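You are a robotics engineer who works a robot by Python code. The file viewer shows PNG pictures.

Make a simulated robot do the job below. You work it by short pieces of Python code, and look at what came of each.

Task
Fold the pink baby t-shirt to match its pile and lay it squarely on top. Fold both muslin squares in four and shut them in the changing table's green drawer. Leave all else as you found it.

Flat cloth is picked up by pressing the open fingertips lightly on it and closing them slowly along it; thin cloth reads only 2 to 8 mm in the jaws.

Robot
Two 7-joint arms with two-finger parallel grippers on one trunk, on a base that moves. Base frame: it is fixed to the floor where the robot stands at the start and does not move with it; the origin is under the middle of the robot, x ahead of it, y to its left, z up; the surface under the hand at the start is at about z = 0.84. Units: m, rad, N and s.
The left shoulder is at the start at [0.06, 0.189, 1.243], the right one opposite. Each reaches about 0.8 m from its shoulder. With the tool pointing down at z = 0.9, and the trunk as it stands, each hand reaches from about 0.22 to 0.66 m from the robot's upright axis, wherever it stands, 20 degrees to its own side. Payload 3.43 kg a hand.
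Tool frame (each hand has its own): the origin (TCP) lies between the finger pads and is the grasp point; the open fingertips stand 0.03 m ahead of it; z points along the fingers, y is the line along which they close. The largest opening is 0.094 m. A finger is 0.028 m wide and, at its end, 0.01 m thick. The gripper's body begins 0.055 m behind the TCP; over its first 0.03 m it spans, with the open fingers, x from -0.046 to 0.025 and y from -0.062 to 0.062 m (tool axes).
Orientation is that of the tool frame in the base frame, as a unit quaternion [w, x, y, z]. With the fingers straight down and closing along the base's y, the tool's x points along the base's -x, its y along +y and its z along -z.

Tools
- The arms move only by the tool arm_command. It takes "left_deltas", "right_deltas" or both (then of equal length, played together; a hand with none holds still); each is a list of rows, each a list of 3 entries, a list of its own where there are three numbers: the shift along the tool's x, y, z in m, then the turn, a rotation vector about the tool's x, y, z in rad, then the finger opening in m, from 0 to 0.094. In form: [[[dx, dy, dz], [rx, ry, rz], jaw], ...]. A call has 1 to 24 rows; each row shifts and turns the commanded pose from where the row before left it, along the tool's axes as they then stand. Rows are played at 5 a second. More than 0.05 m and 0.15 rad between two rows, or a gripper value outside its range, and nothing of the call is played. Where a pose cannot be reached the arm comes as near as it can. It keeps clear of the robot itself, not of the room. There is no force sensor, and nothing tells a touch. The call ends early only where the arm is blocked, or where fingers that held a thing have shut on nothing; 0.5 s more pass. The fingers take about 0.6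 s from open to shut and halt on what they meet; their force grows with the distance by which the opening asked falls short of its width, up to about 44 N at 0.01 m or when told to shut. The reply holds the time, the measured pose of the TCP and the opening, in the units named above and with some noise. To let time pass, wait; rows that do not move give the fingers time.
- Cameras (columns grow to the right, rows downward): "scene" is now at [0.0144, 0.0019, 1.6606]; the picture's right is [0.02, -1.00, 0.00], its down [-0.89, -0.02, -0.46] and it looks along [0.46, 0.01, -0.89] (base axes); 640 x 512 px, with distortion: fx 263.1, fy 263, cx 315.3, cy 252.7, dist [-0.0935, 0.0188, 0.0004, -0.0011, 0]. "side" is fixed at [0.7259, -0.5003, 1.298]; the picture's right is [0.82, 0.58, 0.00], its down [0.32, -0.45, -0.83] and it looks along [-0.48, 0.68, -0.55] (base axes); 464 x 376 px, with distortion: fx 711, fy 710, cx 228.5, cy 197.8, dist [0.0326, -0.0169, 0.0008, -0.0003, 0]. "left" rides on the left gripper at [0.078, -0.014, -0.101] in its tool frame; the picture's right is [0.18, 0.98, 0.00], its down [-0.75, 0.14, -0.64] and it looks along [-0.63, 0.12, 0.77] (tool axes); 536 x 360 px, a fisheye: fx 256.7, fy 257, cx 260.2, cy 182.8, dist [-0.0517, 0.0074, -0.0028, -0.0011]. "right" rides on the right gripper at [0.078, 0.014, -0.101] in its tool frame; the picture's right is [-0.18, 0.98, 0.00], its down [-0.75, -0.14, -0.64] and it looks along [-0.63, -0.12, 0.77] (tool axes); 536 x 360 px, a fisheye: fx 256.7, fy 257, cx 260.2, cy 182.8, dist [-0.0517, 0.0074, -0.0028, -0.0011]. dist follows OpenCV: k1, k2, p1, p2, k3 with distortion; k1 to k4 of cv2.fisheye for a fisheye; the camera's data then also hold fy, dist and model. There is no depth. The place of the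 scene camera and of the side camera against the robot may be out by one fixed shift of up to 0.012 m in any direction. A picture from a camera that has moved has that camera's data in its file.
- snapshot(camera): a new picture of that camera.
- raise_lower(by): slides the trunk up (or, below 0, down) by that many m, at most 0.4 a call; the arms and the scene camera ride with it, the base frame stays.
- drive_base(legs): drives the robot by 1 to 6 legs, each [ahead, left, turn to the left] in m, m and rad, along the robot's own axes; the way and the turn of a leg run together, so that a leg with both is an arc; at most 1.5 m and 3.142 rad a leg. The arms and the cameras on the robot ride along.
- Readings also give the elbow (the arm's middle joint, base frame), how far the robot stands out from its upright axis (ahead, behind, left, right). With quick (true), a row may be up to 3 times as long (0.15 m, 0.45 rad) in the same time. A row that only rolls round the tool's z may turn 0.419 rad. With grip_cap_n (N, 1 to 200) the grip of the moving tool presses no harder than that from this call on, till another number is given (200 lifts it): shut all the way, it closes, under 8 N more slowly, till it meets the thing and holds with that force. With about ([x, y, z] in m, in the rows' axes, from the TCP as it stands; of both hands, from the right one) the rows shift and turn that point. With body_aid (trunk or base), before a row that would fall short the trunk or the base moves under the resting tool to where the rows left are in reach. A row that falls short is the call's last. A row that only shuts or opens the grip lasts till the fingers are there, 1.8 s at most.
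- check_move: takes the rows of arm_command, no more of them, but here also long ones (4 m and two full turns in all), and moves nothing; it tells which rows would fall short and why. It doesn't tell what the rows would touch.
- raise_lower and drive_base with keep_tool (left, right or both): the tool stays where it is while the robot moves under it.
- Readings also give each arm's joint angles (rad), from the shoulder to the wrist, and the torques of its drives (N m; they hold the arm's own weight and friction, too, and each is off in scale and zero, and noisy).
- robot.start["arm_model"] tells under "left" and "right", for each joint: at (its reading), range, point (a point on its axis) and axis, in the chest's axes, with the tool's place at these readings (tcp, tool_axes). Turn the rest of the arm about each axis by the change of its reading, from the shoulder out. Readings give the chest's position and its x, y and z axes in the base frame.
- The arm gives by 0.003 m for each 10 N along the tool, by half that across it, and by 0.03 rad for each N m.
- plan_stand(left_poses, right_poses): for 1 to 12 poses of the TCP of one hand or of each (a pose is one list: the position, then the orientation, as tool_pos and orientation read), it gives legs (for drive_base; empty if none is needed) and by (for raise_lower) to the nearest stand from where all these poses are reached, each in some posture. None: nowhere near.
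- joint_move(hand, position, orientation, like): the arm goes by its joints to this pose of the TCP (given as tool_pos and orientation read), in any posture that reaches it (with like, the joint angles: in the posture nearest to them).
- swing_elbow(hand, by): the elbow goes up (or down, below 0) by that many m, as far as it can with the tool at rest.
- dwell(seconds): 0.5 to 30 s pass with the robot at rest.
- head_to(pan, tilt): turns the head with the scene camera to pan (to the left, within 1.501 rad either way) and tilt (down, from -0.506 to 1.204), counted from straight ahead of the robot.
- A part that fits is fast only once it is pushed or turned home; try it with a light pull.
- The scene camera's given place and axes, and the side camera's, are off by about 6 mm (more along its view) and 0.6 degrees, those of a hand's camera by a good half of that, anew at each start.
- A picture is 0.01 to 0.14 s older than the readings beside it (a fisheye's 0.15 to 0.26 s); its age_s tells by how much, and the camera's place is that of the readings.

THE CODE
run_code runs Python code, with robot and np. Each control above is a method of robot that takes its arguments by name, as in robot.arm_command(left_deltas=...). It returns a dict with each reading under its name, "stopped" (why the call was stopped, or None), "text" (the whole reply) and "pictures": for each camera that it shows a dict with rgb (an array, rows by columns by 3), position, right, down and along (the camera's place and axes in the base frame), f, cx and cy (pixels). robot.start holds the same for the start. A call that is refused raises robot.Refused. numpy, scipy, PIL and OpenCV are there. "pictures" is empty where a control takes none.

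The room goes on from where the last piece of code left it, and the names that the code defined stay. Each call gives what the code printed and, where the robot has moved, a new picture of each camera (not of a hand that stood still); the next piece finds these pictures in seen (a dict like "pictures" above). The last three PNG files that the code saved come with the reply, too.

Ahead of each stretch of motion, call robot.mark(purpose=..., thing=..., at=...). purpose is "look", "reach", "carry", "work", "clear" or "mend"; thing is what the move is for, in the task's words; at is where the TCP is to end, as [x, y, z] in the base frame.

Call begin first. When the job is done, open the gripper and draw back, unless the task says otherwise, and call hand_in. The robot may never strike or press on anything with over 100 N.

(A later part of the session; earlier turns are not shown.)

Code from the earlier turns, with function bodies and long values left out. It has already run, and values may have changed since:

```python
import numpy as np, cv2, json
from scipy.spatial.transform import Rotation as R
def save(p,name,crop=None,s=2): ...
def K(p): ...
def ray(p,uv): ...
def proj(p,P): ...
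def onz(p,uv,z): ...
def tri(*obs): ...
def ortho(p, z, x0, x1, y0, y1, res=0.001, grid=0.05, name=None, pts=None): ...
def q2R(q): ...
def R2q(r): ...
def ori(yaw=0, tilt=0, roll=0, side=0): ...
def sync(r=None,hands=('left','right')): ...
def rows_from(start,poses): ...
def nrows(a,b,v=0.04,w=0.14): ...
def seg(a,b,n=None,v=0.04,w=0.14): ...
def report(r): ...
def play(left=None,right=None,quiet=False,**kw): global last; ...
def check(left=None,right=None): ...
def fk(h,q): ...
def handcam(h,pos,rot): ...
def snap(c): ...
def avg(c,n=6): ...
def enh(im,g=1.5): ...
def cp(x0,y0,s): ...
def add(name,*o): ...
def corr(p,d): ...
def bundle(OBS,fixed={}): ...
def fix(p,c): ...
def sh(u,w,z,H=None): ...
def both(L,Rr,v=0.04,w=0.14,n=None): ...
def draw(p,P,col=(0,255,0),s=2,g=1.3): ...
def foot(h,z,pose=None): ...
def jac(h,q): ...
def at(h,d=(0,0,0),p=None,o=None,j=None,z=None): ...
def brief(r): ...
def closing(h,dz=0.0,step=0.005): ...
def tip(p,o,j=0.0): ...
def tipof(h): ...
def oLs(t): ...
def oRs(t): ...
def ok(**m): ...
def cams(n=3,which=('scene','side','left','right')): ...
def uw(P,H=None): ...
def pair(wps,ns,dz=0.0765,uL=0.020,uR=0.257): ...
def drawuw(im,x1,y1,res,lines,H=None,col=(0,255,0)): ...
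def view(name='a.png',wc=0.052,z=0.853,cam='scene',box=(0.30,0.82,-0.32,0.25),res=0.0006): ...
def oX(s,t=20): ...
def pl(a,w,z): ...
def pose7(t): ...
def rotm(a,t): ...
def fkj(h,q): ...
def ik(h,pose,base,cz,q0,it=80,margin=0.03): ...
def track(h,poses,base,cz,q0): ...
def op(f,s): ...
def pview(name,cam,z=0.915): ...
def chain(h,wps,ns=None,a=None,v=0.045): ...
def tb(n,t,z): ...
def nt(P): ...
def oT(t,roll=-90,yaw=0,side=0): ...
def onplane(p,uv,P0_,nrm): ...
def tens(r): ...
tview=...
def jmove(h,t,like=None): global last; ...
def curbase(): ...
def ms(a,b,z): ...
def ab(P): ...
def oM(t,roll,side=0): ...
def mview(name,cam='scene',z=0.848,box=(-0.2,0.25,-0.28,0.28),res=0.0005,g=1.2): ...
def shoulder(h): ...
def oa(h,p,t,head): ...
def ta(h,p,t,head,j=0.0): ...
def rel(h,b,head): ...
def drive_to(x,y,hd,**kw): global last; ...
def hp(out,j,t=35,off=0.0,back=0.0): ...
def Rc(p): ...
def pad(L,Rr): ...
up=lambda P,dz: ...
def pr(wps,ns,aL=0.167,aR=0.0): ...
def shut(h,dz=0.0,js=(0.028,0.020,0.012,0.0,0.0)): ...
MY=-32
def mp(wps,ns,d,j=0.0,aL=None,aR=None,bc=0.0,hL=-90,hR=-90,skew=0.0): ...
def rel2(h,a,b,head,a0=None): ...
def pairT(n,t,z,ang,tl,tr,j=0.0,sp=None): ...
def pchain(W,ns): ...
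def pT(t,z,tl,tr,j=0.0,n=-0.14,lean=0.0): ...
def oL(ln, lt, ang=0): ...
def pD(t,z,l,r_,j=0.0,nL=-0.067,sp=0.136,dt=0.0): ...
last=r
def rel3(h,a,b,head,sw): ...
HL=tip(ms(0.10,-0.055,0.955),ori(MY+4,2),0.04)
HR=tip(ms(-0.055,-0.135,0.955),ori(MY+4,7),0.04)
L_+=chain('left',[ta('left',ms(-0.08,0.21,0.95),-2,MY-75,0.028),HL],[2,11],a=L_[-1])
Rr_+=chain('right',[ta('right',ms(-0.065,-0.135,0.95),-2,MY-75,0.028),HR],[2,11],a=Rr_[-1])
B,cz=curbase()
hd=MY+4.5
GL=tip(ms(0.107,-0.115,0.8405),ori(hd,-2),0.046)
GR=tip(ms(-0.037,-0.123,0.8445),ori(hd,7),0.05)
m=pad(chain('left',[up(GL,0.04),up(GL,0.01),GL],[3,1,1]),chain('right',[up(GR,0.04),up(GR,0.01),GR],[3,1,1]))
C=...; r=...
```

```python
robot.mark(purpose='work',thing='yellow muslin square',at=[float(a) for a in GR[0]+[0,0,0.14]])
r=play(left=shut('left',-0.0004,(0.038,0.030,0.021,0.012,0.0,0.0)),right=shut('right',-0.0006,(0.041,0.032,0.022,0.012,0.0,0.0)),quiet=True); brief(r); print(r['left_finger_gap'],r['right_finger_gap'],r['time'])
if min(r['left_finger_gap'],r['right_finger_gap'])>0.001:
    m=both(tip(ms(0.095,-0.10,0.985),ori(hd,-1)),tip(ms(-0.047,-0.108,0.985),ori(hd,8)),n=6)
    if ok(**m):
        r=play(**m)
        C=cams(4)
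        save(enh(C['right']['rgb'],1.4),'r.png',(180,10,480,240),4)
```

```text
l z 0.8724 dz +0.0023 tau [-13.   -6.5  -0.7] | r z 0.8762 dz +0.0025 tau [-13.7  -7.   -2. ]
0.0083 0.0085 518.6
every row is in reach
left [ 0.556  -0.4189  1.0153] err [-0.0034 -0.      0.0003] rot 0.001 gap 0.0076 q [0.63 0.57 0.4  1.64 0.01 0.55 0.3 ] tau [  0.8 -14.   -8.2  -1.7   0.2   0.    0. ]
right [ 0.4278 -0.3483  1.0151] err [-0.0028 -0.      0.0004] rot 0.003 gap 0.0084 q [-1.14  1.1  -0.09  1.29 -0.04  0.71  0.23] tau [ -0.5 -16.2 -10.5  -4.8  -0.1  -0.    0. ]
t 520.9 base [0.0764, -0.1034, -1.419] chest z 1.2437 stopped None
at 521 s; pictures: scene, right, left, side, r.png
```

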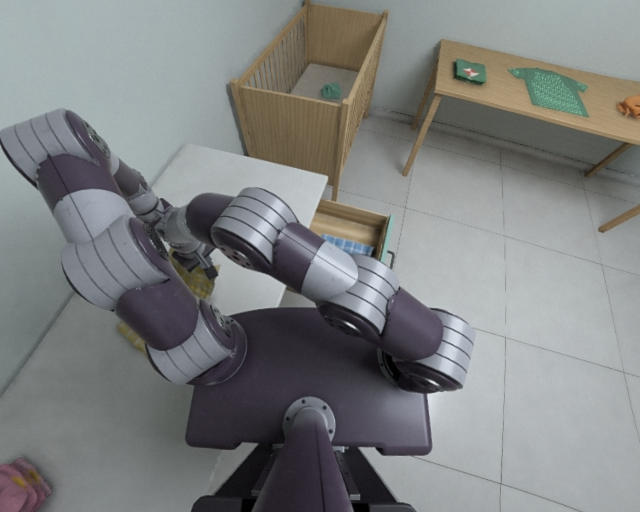

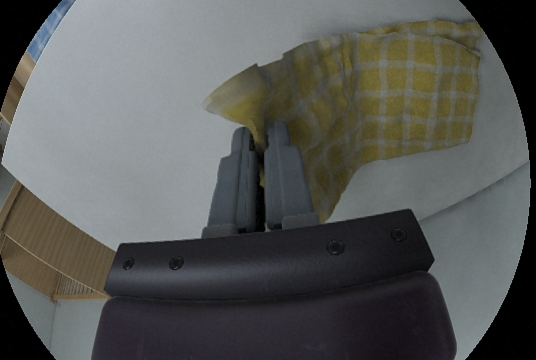

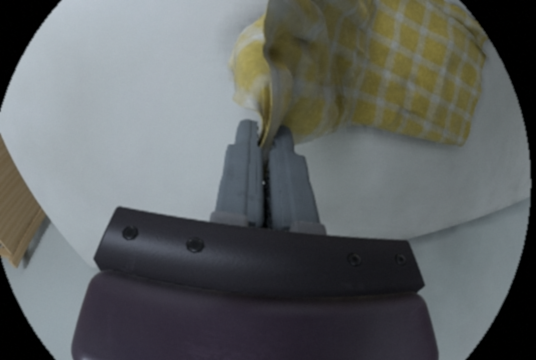

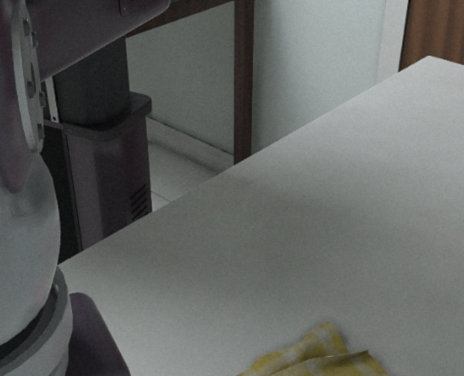

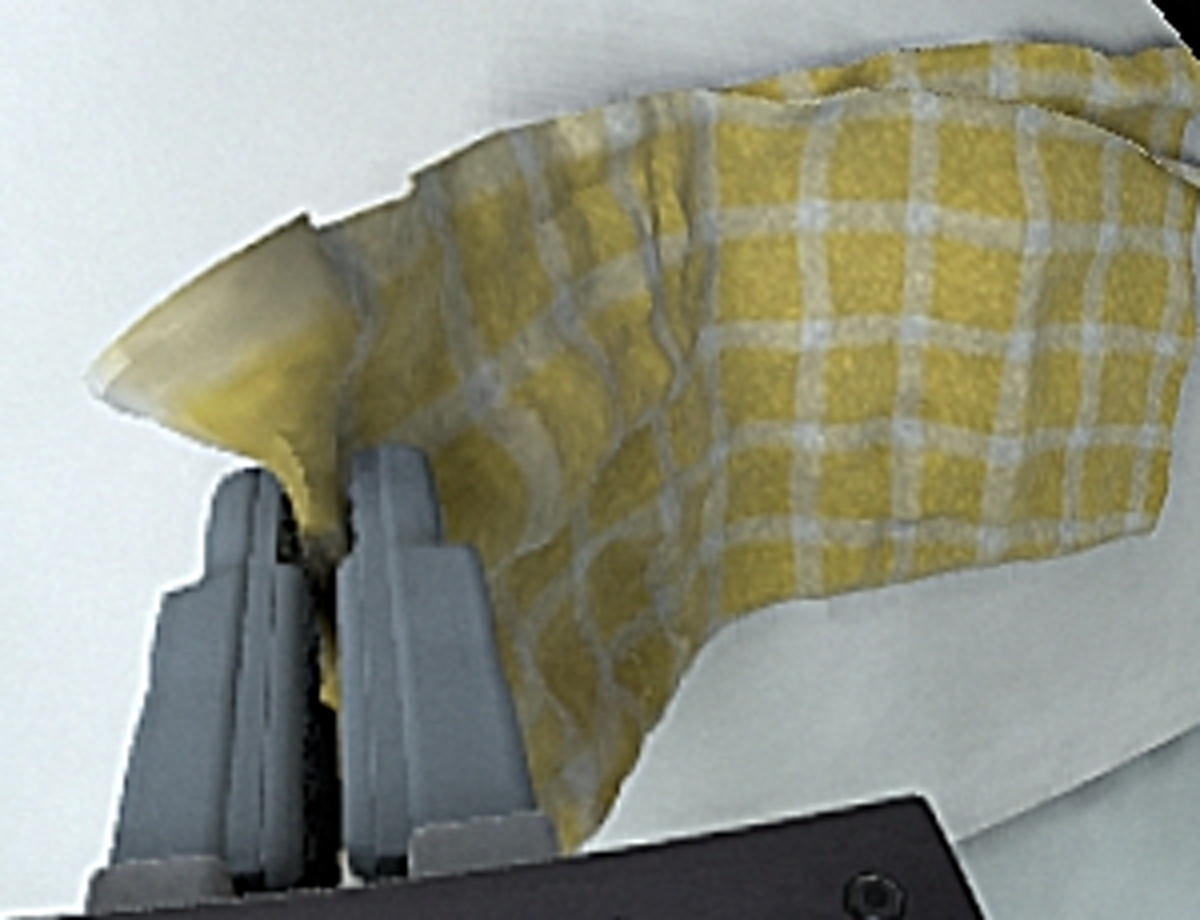

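```python
C=cams(6)
save(enh(C['left']['rgb'],1.7),'l.png',(190,0,400,190),5)
save(enh(C['scene']['rgb'],1.5),'s.png',(140,210,260,330),8)
for nm,uv in (('bulge',(232,65)),('b2',(240,105))): print(nm,[ab(onz(C['left'],[uv],z))[0].round(3).tolist() for z in (0.85,0.89,0.93,0.97)])
print(ab(C['left']['position']),ab(C['right']['position']),ab(tipof('left')),ab(tipof('right')))
```

```text
bulge [[0.081, -0.132, 0.85], [0.072, -0.131, 0.89], [0.063, -0.129, 0.93], [0.053, -0.127, 0.97]]
b2 [[0.125, -0.113, 0.85], [0.109, -0.114, 0.89], [0.093, -0.115, 0.93], [0.078, -0.117, 0.97]]
[[ 0.0185 -0.1207  1.1187]] [[-0.1428 -0.1031  1.1052]] [[ 0.095 -0.1    0.985]] [[-0.047 -0.108  0.985]]
at 521 s; pictures: l.png, s.png
```

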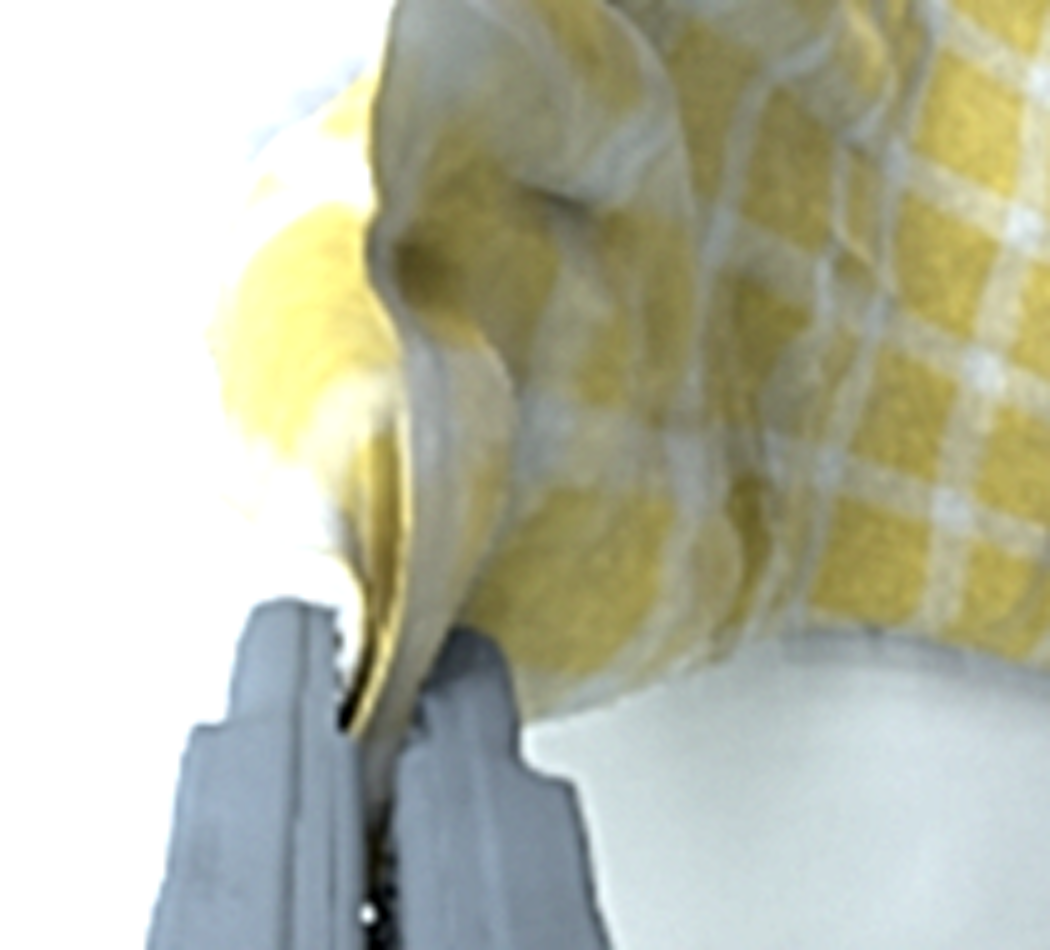

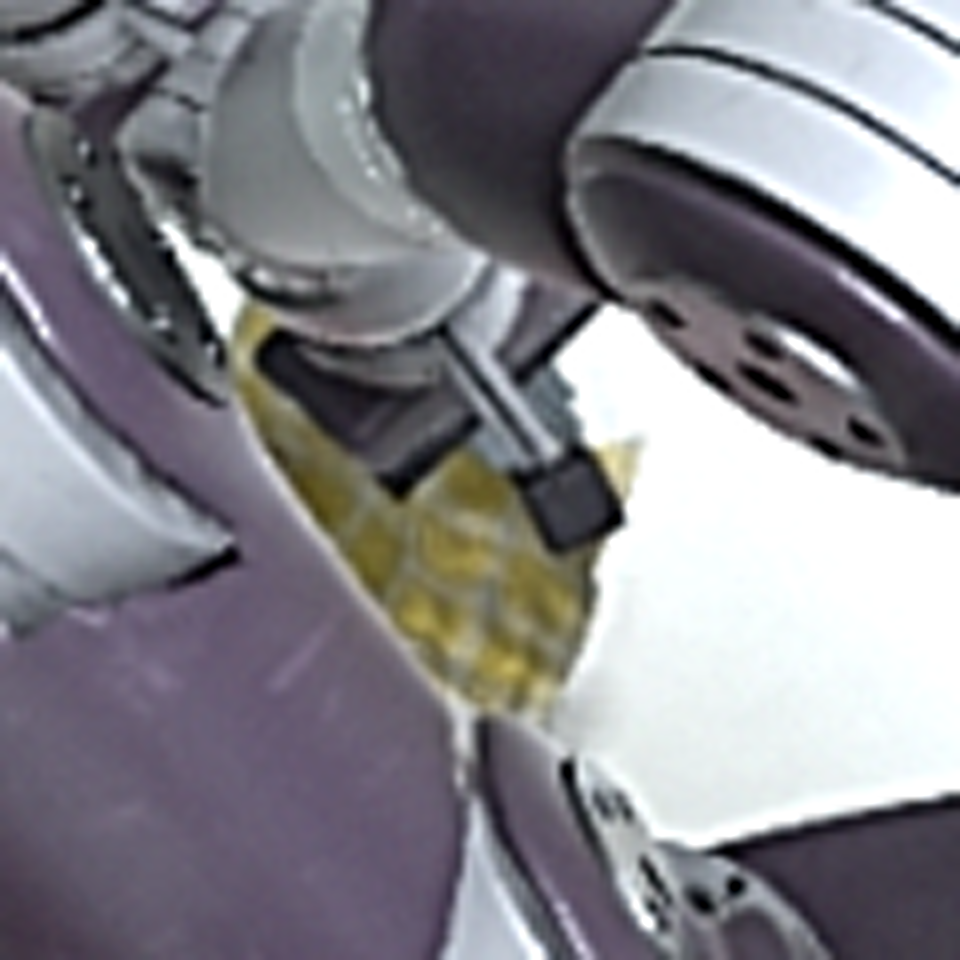

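```python
e1=np.r_[np.cos(np.radians(hd)),np.sin(np.radians(hd)),0]
o2=R.from_rotvec(e1*np.radians(26))*ori(hd,8)
print(ab(ms(0,0,0)-o2.apply([0,0,1])))
T2=tip(tipof('right'),o2)
Rr_=chain('right',[T2],[4])
if ok(right=Rr_):
    robot.mark(purpose='look',thing='yellow muslin square',at=[float(a) for a in T2[0]])
    r=play(right=Rr_)
    C=cams(4,('right','left'))
    save(enh(C['right']['rgb'],1.4),'r.png',(120,0,460,240),3.5)
```

```text
[[-0.1047 -0.4437  0.89  ]]
every row is in reach
left [ 0.5562 -0.4194  1.0152] err [-0.0032 -0.0005  0.0002] rot 0.001 gap 0.0076 q [0.63 0.57 0.4  1.64 0.01 0.54 0.3 ] tau [  0.8 -13.8  -8.6  -1.8   0.1   0.    0. ]
right [ 0.4216 -0.3604  1.0123] err [-0.003  -0.0006  0.0006] rot 0.003 gap 0.0084 q [-0.95  1.09 -0.04  1.32  0.7   0.74 -0.48] tau [ -1.  -16.4 -10.1  -4.5   0.3   0.2   0. ]
t 522.6 base [0.0764, -0.1034, -1.419] chest z 1.2436 stopped None
at 523 s; pictures: scene, right, side, r.png
```

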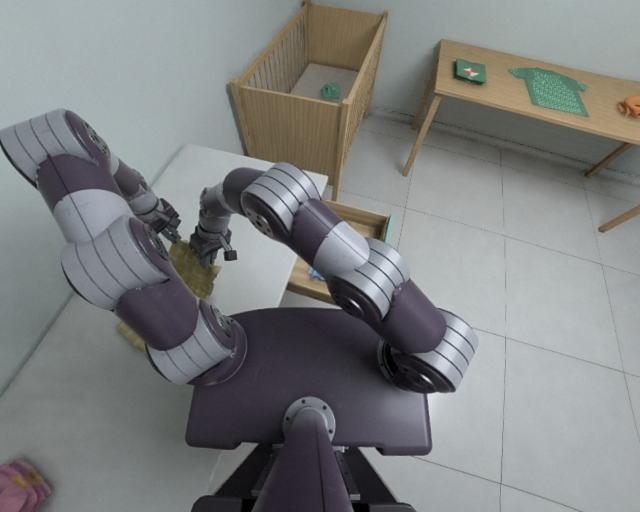

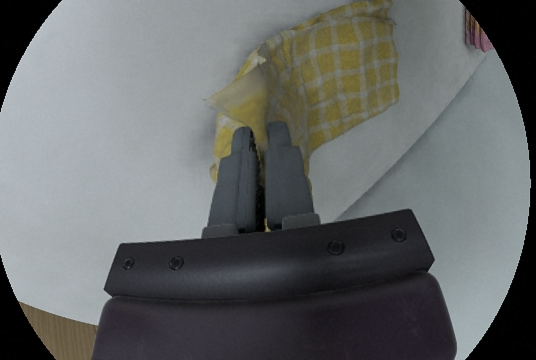

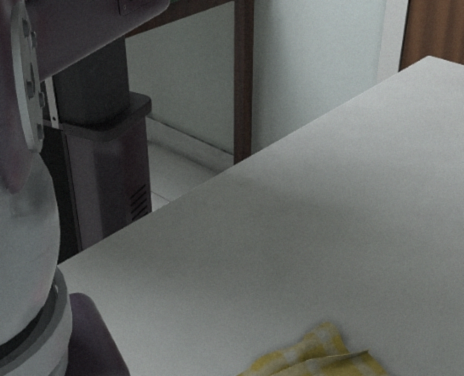

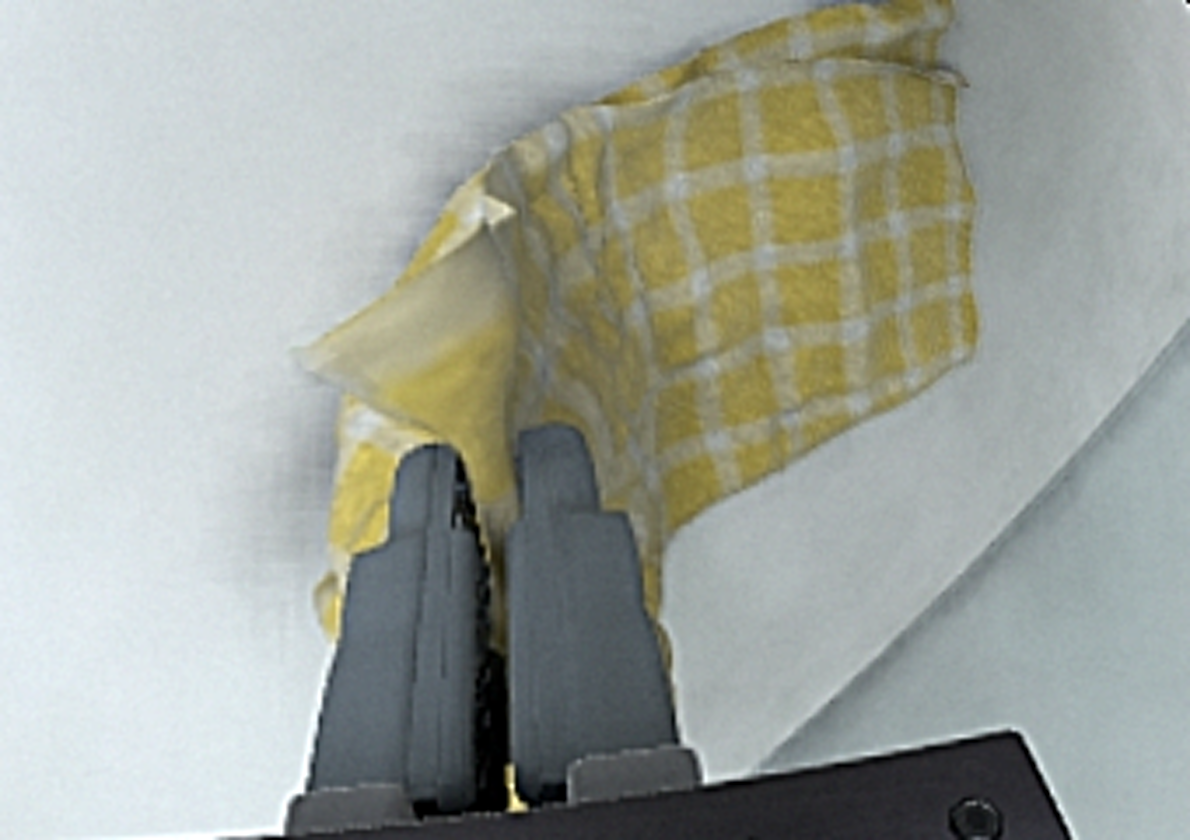

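```python
k_=cp(120,0,3.5)
for z in (0.85,0.87): print(z,ab(onz(C['right'],[k_(335,560),k_(345,400),k_(400,275),k_(445,205),k_(490,170),k_(600,102),k_(900,5),k_(950,10),k_(968,82),k_(975,355),k_(680,525)],z))[:,:2].round(3).tolist())
print(ab(C['right']['position']))
def oF(la,lb,h=None):  # top of the hand leans toward +a and +b
    h=hd if h is None else h
    ea=np.r_[np.cos(np.radians(h)),np.sin(np.radians(h)),0]; eb=np.r_[-ea[1],ea[0],0]
    return R.from_rotvec(eb*np.radians(la)-ea*np.radians(lb))*ori(h)
print(ab(ms(0,0,0)-oF(10,-20).apply([0,0,1])))
```

```text
0.85 [[0.06, -0.118], [0.001, -0.1], [-0.036, -0.074], [-0.054, -0.056], [-0.062, -0.04], [-0.079, 0.002], [-0.114, 0.155], [-0.114, 0.192], [-0.078, 0.208], [0.082, 0.245], [0.115, 0.033]]
0.87 [[0.044, -0.121], [-0.011, -0.105], [-0.044, -0.081], [-0.061, -0.064], [-0.069, -0.049], [-0.083, -0.011], [-0.116, 0.13], [-0.116, 0.164], [-0.083, 0.179], [0.065, 0.213], [0.094, 0.018]]
[[-0.1387 -0.157   1.0992]]
[[ 0.1963 -0.3259  0.9248]]
at 523 s; pictures: none, as the robot has not moved
```

```python
L_=chain('left',[tip(ms(0.095,-0.115,0.92),oF(4,0)),tip(ms(0.093,-0.155,0.854),oF(8,0))],[3,4])
Rr_=chain('right',[tip(ms(-0.044,-0.118,0.935),oF(-9,-26)),tip(ms(-0.043,-0.14,0.885),oF(-9,-26))],[3,4])
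m=pad(L_,Rr_)
if ok(**m):
    robot.mark(purpose='mend',thing='yellow muslin square',at=[float(a) for a in Rr_[-1][0]])
    r=play(**m)
    C=cams(4)
    save(enh(C['right']['rgb'],1.4),'r.png',(120,0,460,240),3.5)
    save(enh(C['left']['rgb'],1.4),'l.png',(120,0,460,240),3.5)
```

```text
every row is in reach
left [ 0.5306 -0.4673  0.8834] err [-0.0012 -0.0011 -0.0003] rot 0.002 gap 0.0076 q [0.53 1.02 0.39 1.29 0.1  0.56 0.31] tau [  0.9 -15.9  -8.4  -0.8   0.2   0.1   0.1]
right [ 0.4093 -0.39    0.9116] err [-0.0014 -0.001  -0.    ] rot 0.000 gap 0.0084 q [-0.88  1.32  0.02  1.14  0.78  0.68 -0.68] tau [ -0.2 -17.5  -9.7  -3.7   0.2   0.2   0. ]
t 525.4 base [0.0764, -0.1035, -1.419] chest z 1.2436 stopped None
at 525 s; pictures: scene, right, left, side, r.png, l.png
```

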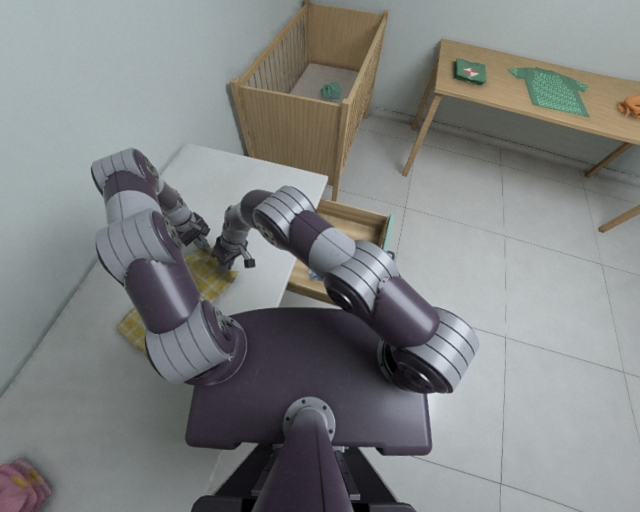

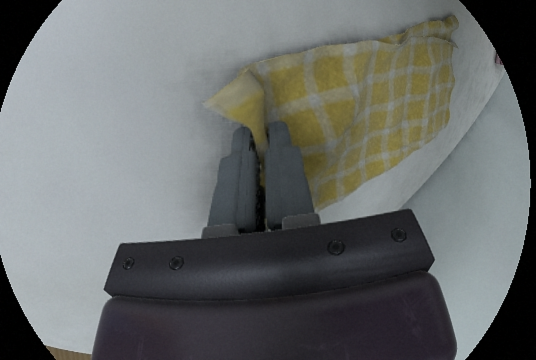

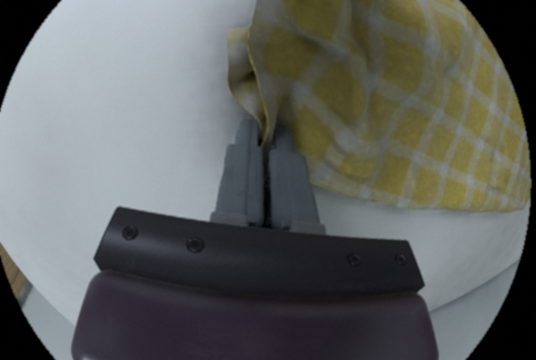

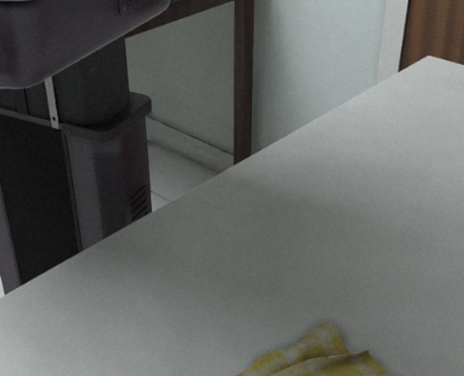

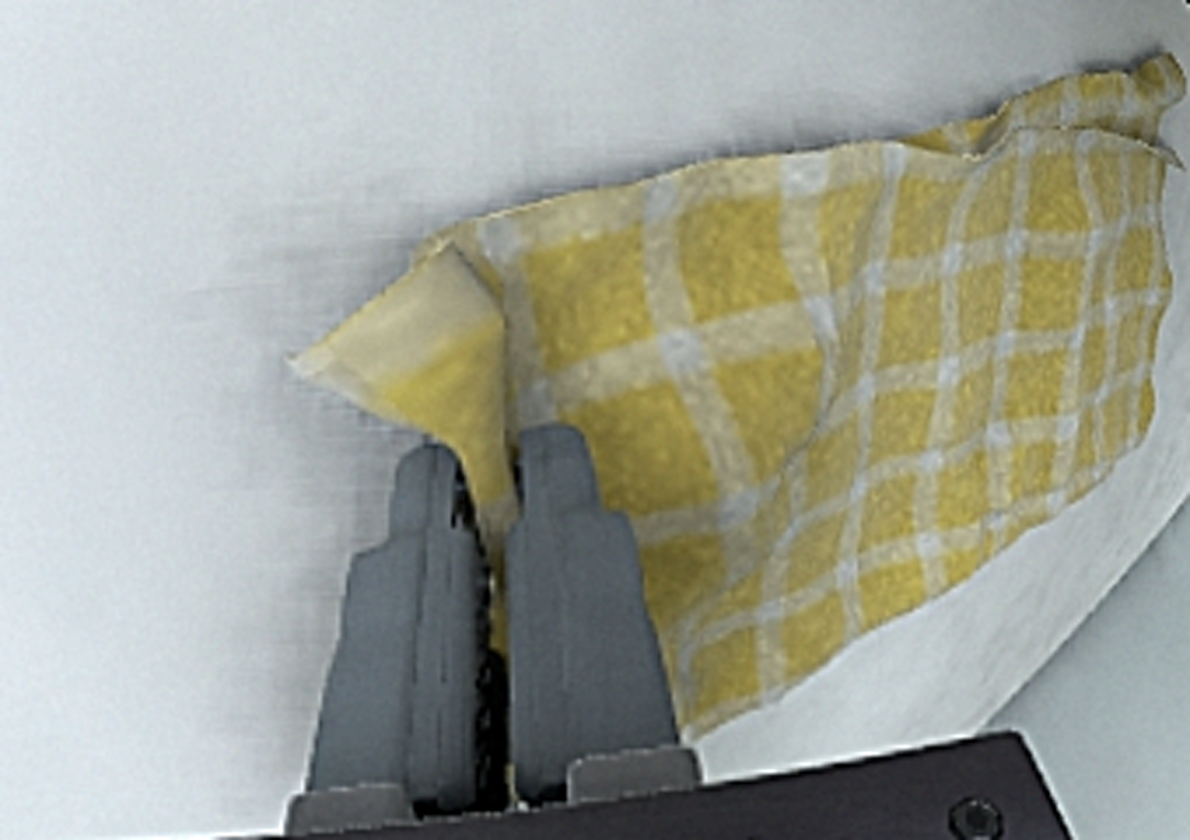

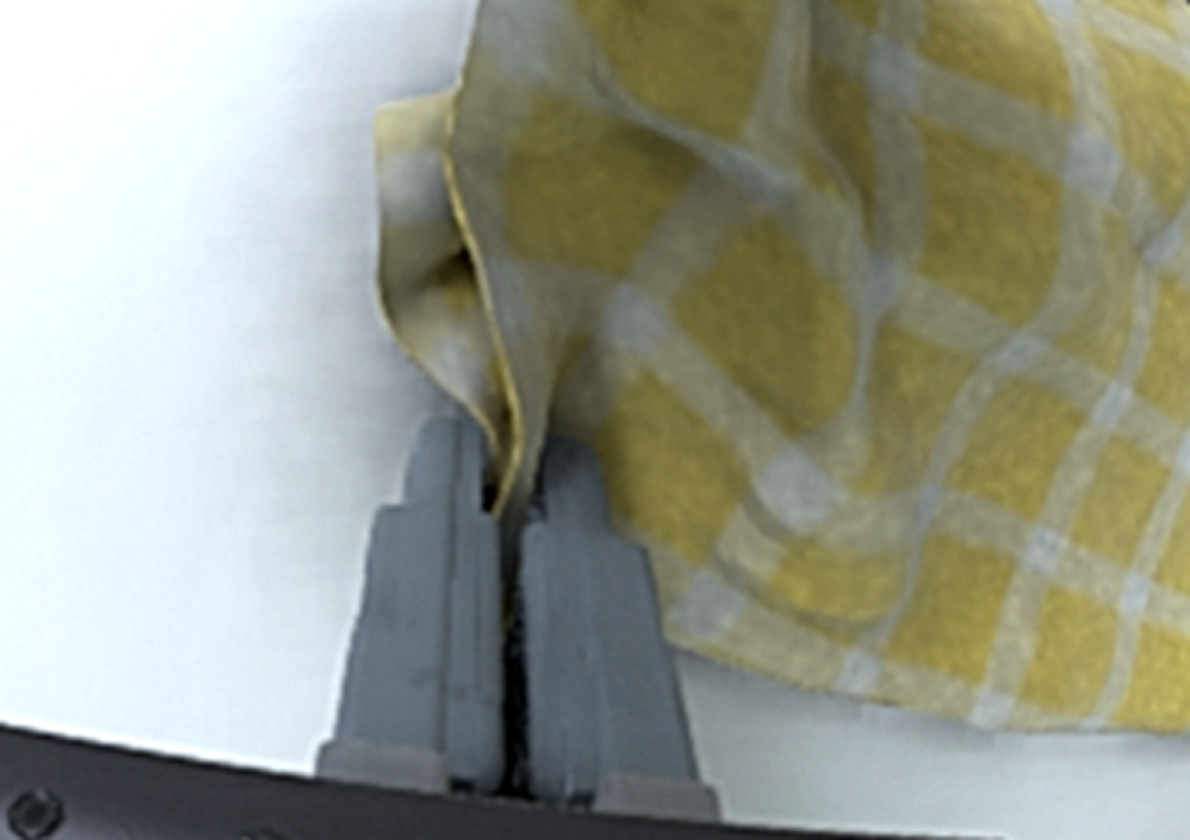

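```python
print(nt(tipof('left')),nt(tipof('right')))
def pG(n,t,z,ang,l,r_,j=0.0,sp=0.137):
    e=np.array([np.cos(np.radians(ang)),np.sin(np.radians(ang))])*sp/2
    return tip(tb(n+e[0],t+e[1],z),oL(*l,ang),j),tip(tb(n-e[0],t-e[1],z),oL(*r_,ang),j)
W=[pG(0.175,-0.45,0.866,-27,(5,0),(-11,-5)),pG(0.138,-0.56,0.864,-15,(2,6),(-11,6)),pG(0.127,-0.715,0.86,-5,(0,18),(-14,16)),
   pG(0.127,-0.717,0.86,-5,(0,18),(-14,16),0.022),pG(0.127,-0.725,0.885,-5,(0,19),(-14,17),0.024),pG(0.14,-0.66,0.95,-7,(1,16),(-12,12),0.035,sp=0.15)]
m=pchain(W,[4,4,5,2,1,3]); print(len(m['left']))
qL=np.array(last['left_joint angles']); qR=np.array(last['right_joint angles'])
for (a,e),(b,e2) in list(zip(track('left',m['left'],B,cz,qL),track('right',m['right'],B,cz,qR)))[::3]: print(np.round(a,2),round(e,4),np.round(b,2),round(e2,4))
if ok(**m):
    robot.mark(purpose='mend',thing='yellow muslin square',at=[float(a) for a in W[2][1][0]])
    r=play(**m)
    C=cams(4)
    tview('a.png','scene',z=0.85,box=(0.25,0.27+0.4,-0.8,-0.25),res=0.0005)
    save(np.hstack([enh(C['left']['rgb'],1.3),enh(C['right']['rgb'],1.3)]),'h.png',None,1.5)
```

```text
[[ 0.3122 -0.4288  0.854 ]] [[ 0.1951 -0.358   0.885 ]]
19
[0.48 1.01 0.4  1.3  0.12 0.55 0.33] 0.0 [-0.86  1.29  0.03  1.19  0.71  0.62 -0.63] 0.0
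[0.32 0.93 0.44 1.38 0.17 0.45 0.35] 0.0 [-0.83  1.18  0.08  1.41  0.46  0.38 -0.41] 0.0001
[0.19 1.02 0.37 1.26 0.19 0.45 0.62] 0.0 [-0.69  1.2   0.07  1.39  0.2   0.31 -0.48] 0.0
[0.11 1.19 0.27 1.05 0.2  0.49 0.82] 0.0 [-0.55  1.3   0.02  1.23  0.04  0.32 -0.6 ] 0.0
[0.05 1.48 0.08 0.7  0.18 0.6  1.02] 0.0001 [-0.42  1.52 -0.09  0.91  0.02  0.44 -0.8 ] 0.0001
[0.05 1.43 0.07 0.71 0.18 0.62 1.03] 0.0 [-0.42  1.47 -0.1   0.93 -0.    0.46 -0.79] 0.0
[0.12 1.04 0.22 1.08 0.23 0.56 0.87] 0.0 [-0.5   1.17 -0.05  1.25  0.01  0.48 -0.68] 0.0
every row is in reach
left [ 0.401  -0.6835  0.9791] err [-0.0019 -0.0011  0.0003] rot 0.005 gap 0.0349 q [0.12 1.   0.26 1.11 0.25 0.53 0.84] tau [  0.7 -16.9 -10.3  -3.2   0.2  -0.2   0.1]
right [ 0.2483 -0.648   0.9794] err [-0.0022 -0.0009  0.0007] rot 0.005 gap 0.0347 q [-0.5   1.11  0.02  1.25 -0.    0.45 -0.67] tau [ -0.4 -16.5 -10.6  -4.6  -0.1  -0.2  -0. ]
t 529.7 base [0.0764, -0.1034, -1.419] chest z 1.2434 stopped None
at 530 s; pictures: scene, right, left, side, a.png, h.png
```

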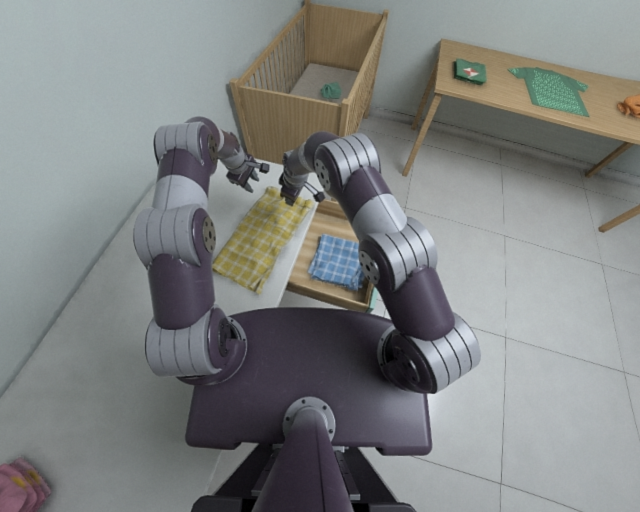

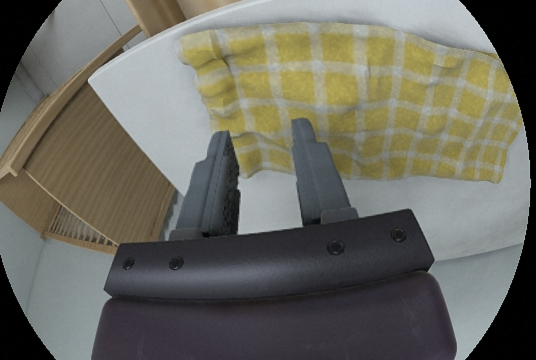

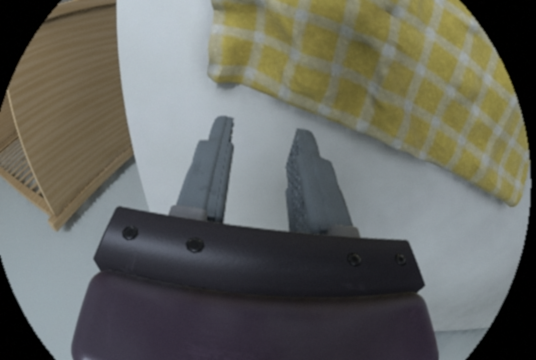

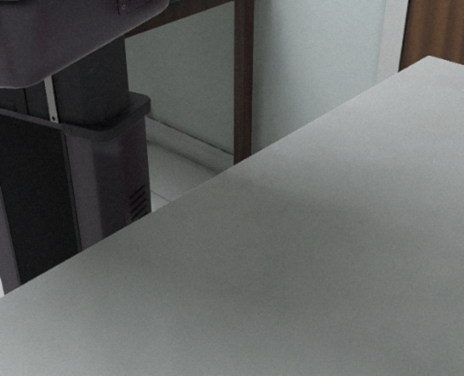

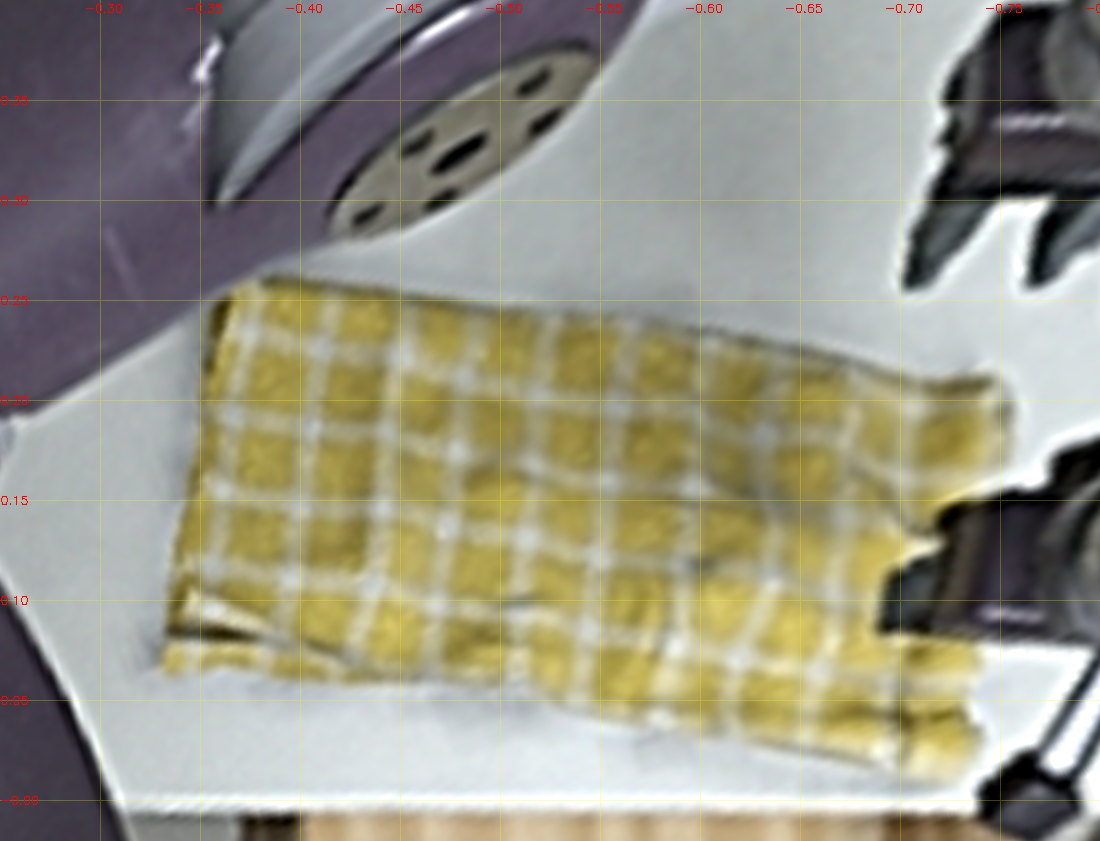

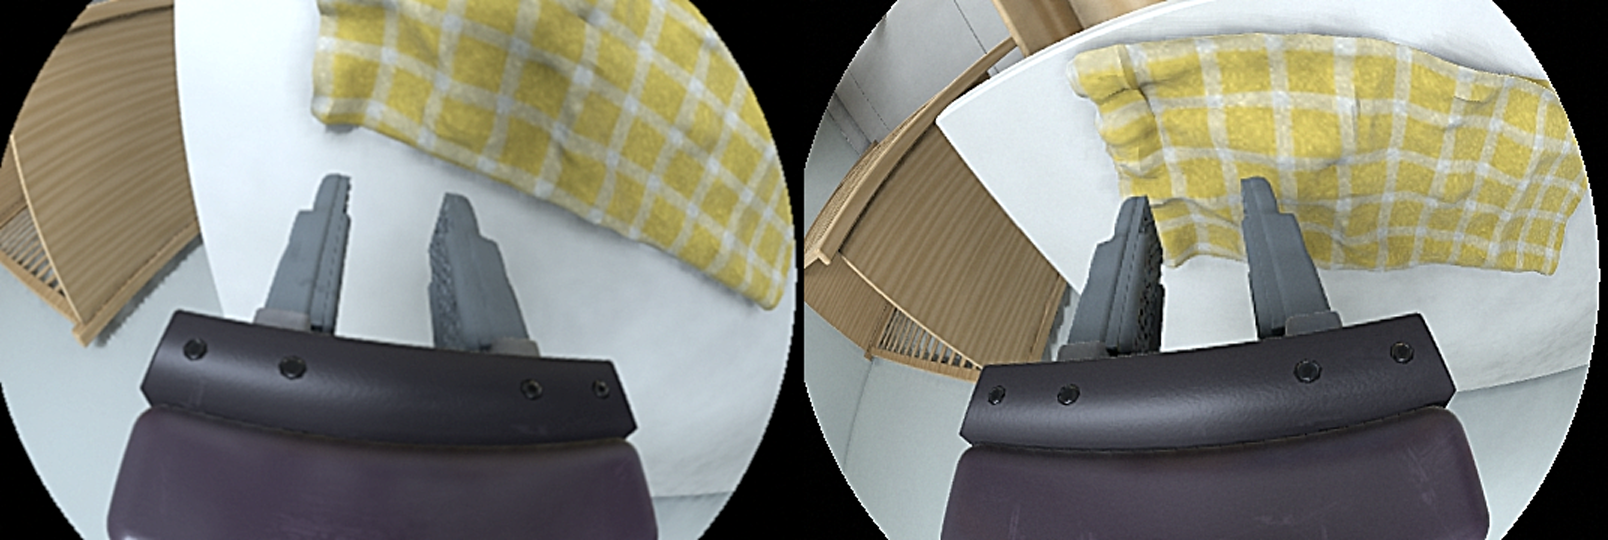

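```python
HL=tip(tb(0.243,-0.372,0.915),oL(9,0,-9),0.046); HR=tip(tb(0.103,-0.35,0.915),oL(-3,0,-9),0.054)
m=both(HL,HR,v=0.035)
qL=np.array(last['left_joint angles']); qR=np.array(last['right_joint angles'])
for (a,e),(b,e2) in list(zip(track('left',m['left'],B,cz,qL),track('right',m['right'],B,cz,qR)))[::3]: print(np.round(a,2),round(e,4),np.round(b,2),round(e2,4))
if ok(**m):
    robot.mark(purpose='reach',thing='yellow muslin square',at=[float(a) for a in HR[0]])
    r=play(**m)
    C=cams(5)
    tview('a.png','right',z=0.85,box=(0.27+0.03,0.27+0.28,-0.48,-0.28),res=0.00025)
    tview('b.png','left',z=0.85,box=(0.27+0.03,0.27+0.28,-0.48,-0.28),res=0.00025)
    save(np.hstack([enh(C['left']['rgb'],1.3),enh(C['right']['rgb'],1.3)]),'h.png',None,1.6)
```

```text
[0.16 0.95 0.29 1.18 0.27 0.52 0.79] 0.0 [-0.55  1.1   0.04  1.29 -0.01  0.46 -0.61] 0.0
[0.27 0.77 0.43 1.42 0.35 0.45 0.58] 0.0 [-0.72  1.01  0.1   1.44 -0.05  0.42 -0.4 ] 0.0
[0.42 0.66 0.53 1.59 0.34 0.42 0.4 ] 0.0 [-0.9   0.98  0.13  1.51 -0.02  0.43 -0.22] 0.0
every row is in reach
left [ 0.4687 -0.4008  0.9448] err [-0.0025 -0.001   0.0002] rot 0.003 gap 0.045 q [0.55 0.6  0.6  1.7  0.28 0.38 0.32] tau [  1.4 -12.8  -7.2  -0.7   0.2   0.2   0.1]
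right [ 0.3272 -0.3606  0.946 ] err [-0.0015 -0.0007  0.001 ] rot 0.005 gap 0.0546 q [-1.04  0.95  0.17  1.52  0.02  0.44 -0.11] tau [ -1.  -15.   -9.2  -3.1  -0.1   0.    0. ]
t 532.2 base [0.0764, -0.1035, -1.419] chest z 1.2436 stopped None
at 532 s; pictures: scene, right, left, side, a.png, b.png, h.png
```

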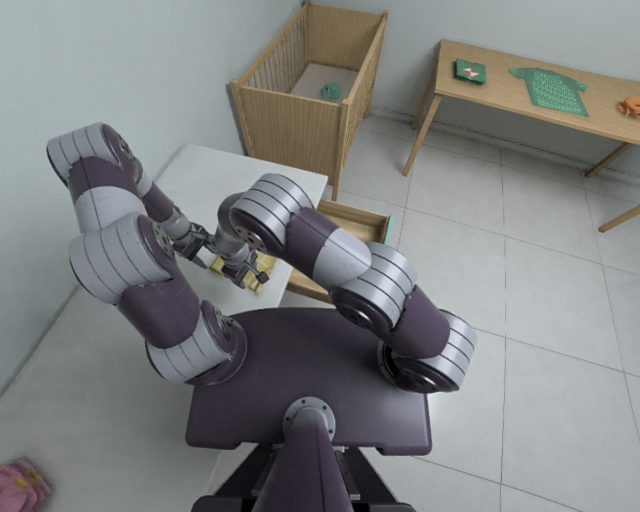

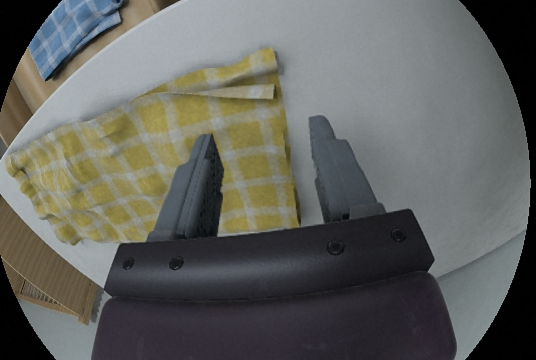

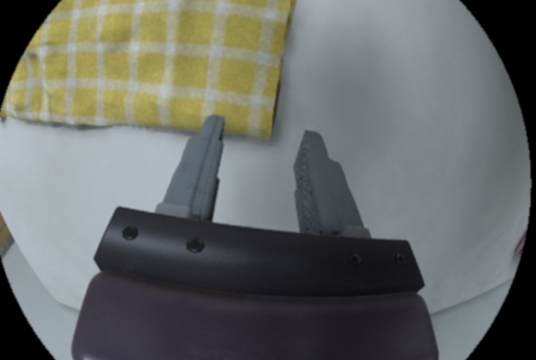

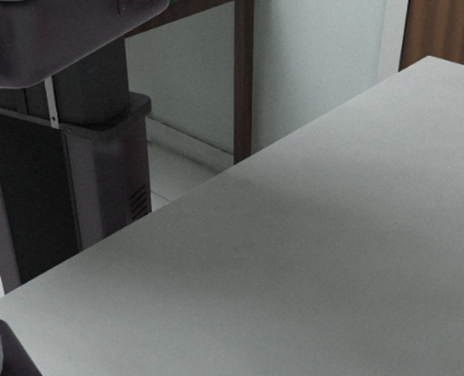

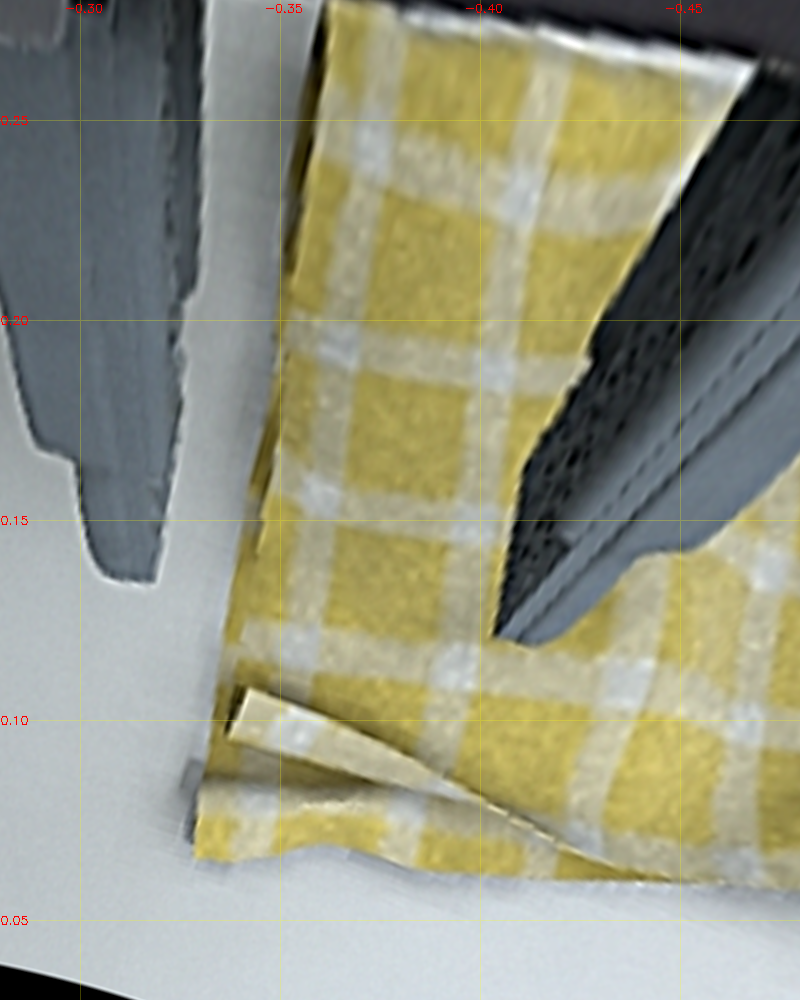

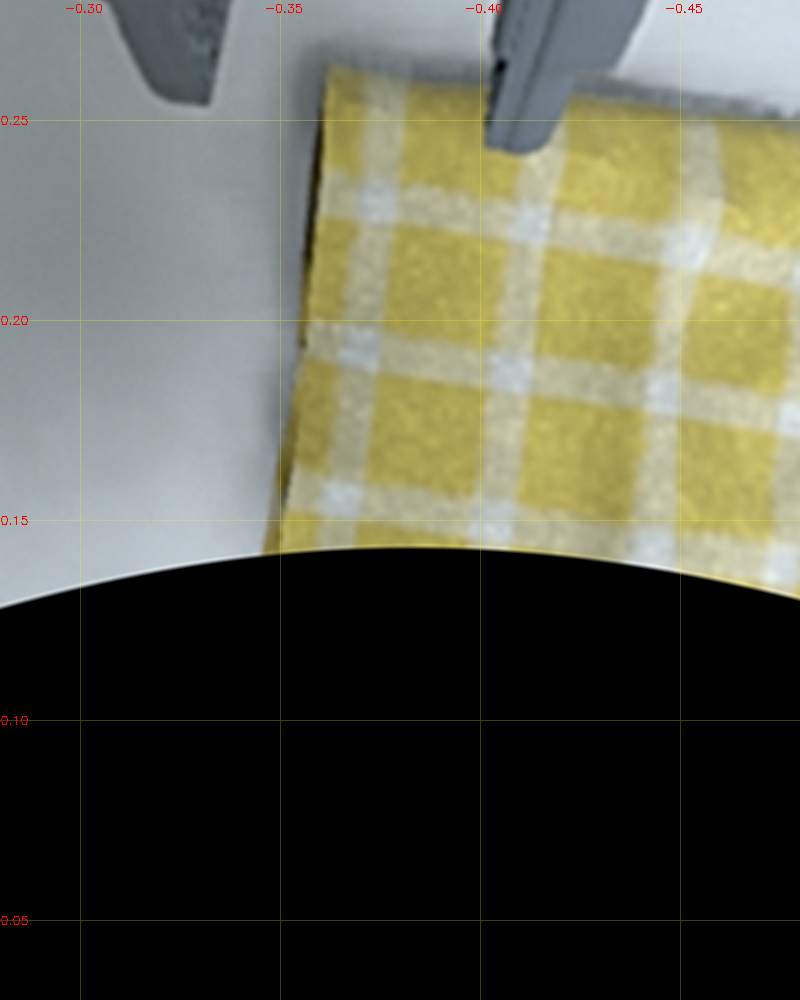

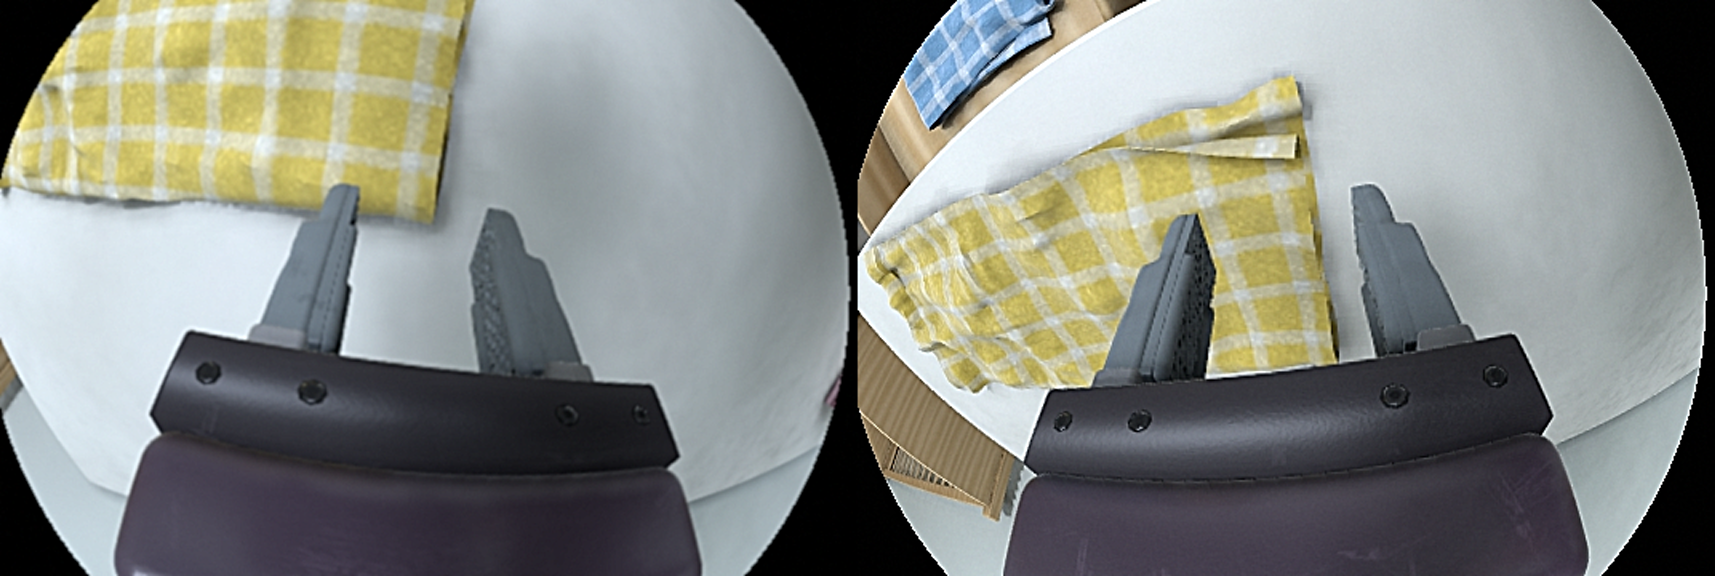

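```python
GL=tip(tb(0.244,-0.374,0.8425),oL(9,0,-9),0.046); GR=tip(tb(0.113,-0.354,0.8430),oL(-3,0,-9),0.05)
m=pad(chain('left',[up(GL,0.012),GL],[2,1]),chain('right',[up(GR,0.012),GR],[2,1]))
if ok(**m):
    robot.mark(purpose='reach',thing='yellow muslin square',at=[float(a) for a in GR[0]])
    r=play(**m); brief(r)
    C=cams(3,('left','right')); save(np.hstack([enh(C['left']['rgb'],1.4)[30:260,130:400],enh(C['right']['rgb'],1.3)[30:260,130:400]]),'h.png',None,3)
```

```text
every row is in reach
left [ 0.4693 -0.4026  0.873 ] err [-0.0026 -0.0006  0.0009] rot 0.001 gap 0.045 q [0.54 0.8  0.65 1.53 0.37 0.29 0.23] tau [  0.6 -12.9  -6.2  -0.5   0.2   0.3  -0. ]
right [ 0.3372 -0.366   0.8751] err [-0.001  -0.0009  0.0021] rot 0.004 gap 0.0496 q [-1.04  1.17  0.18  1.34  0.03  0.4  -0.13] tau [ -1.1 -14.1  -7.3  -1.8  -0.1   0.1   0.1]
t 533.2 base [0.0764, -0.1034, -1.419] chest z 1.2439 stopped None
l z 0.8730 dz +0.0009 tau [-12.9  -6.2  -0.5] | r z 0.8751 dz +0.0021 tau [-14.1  -7.3  -1.8]
at 533 s; pictures: scene, right, left, side, h.png
```

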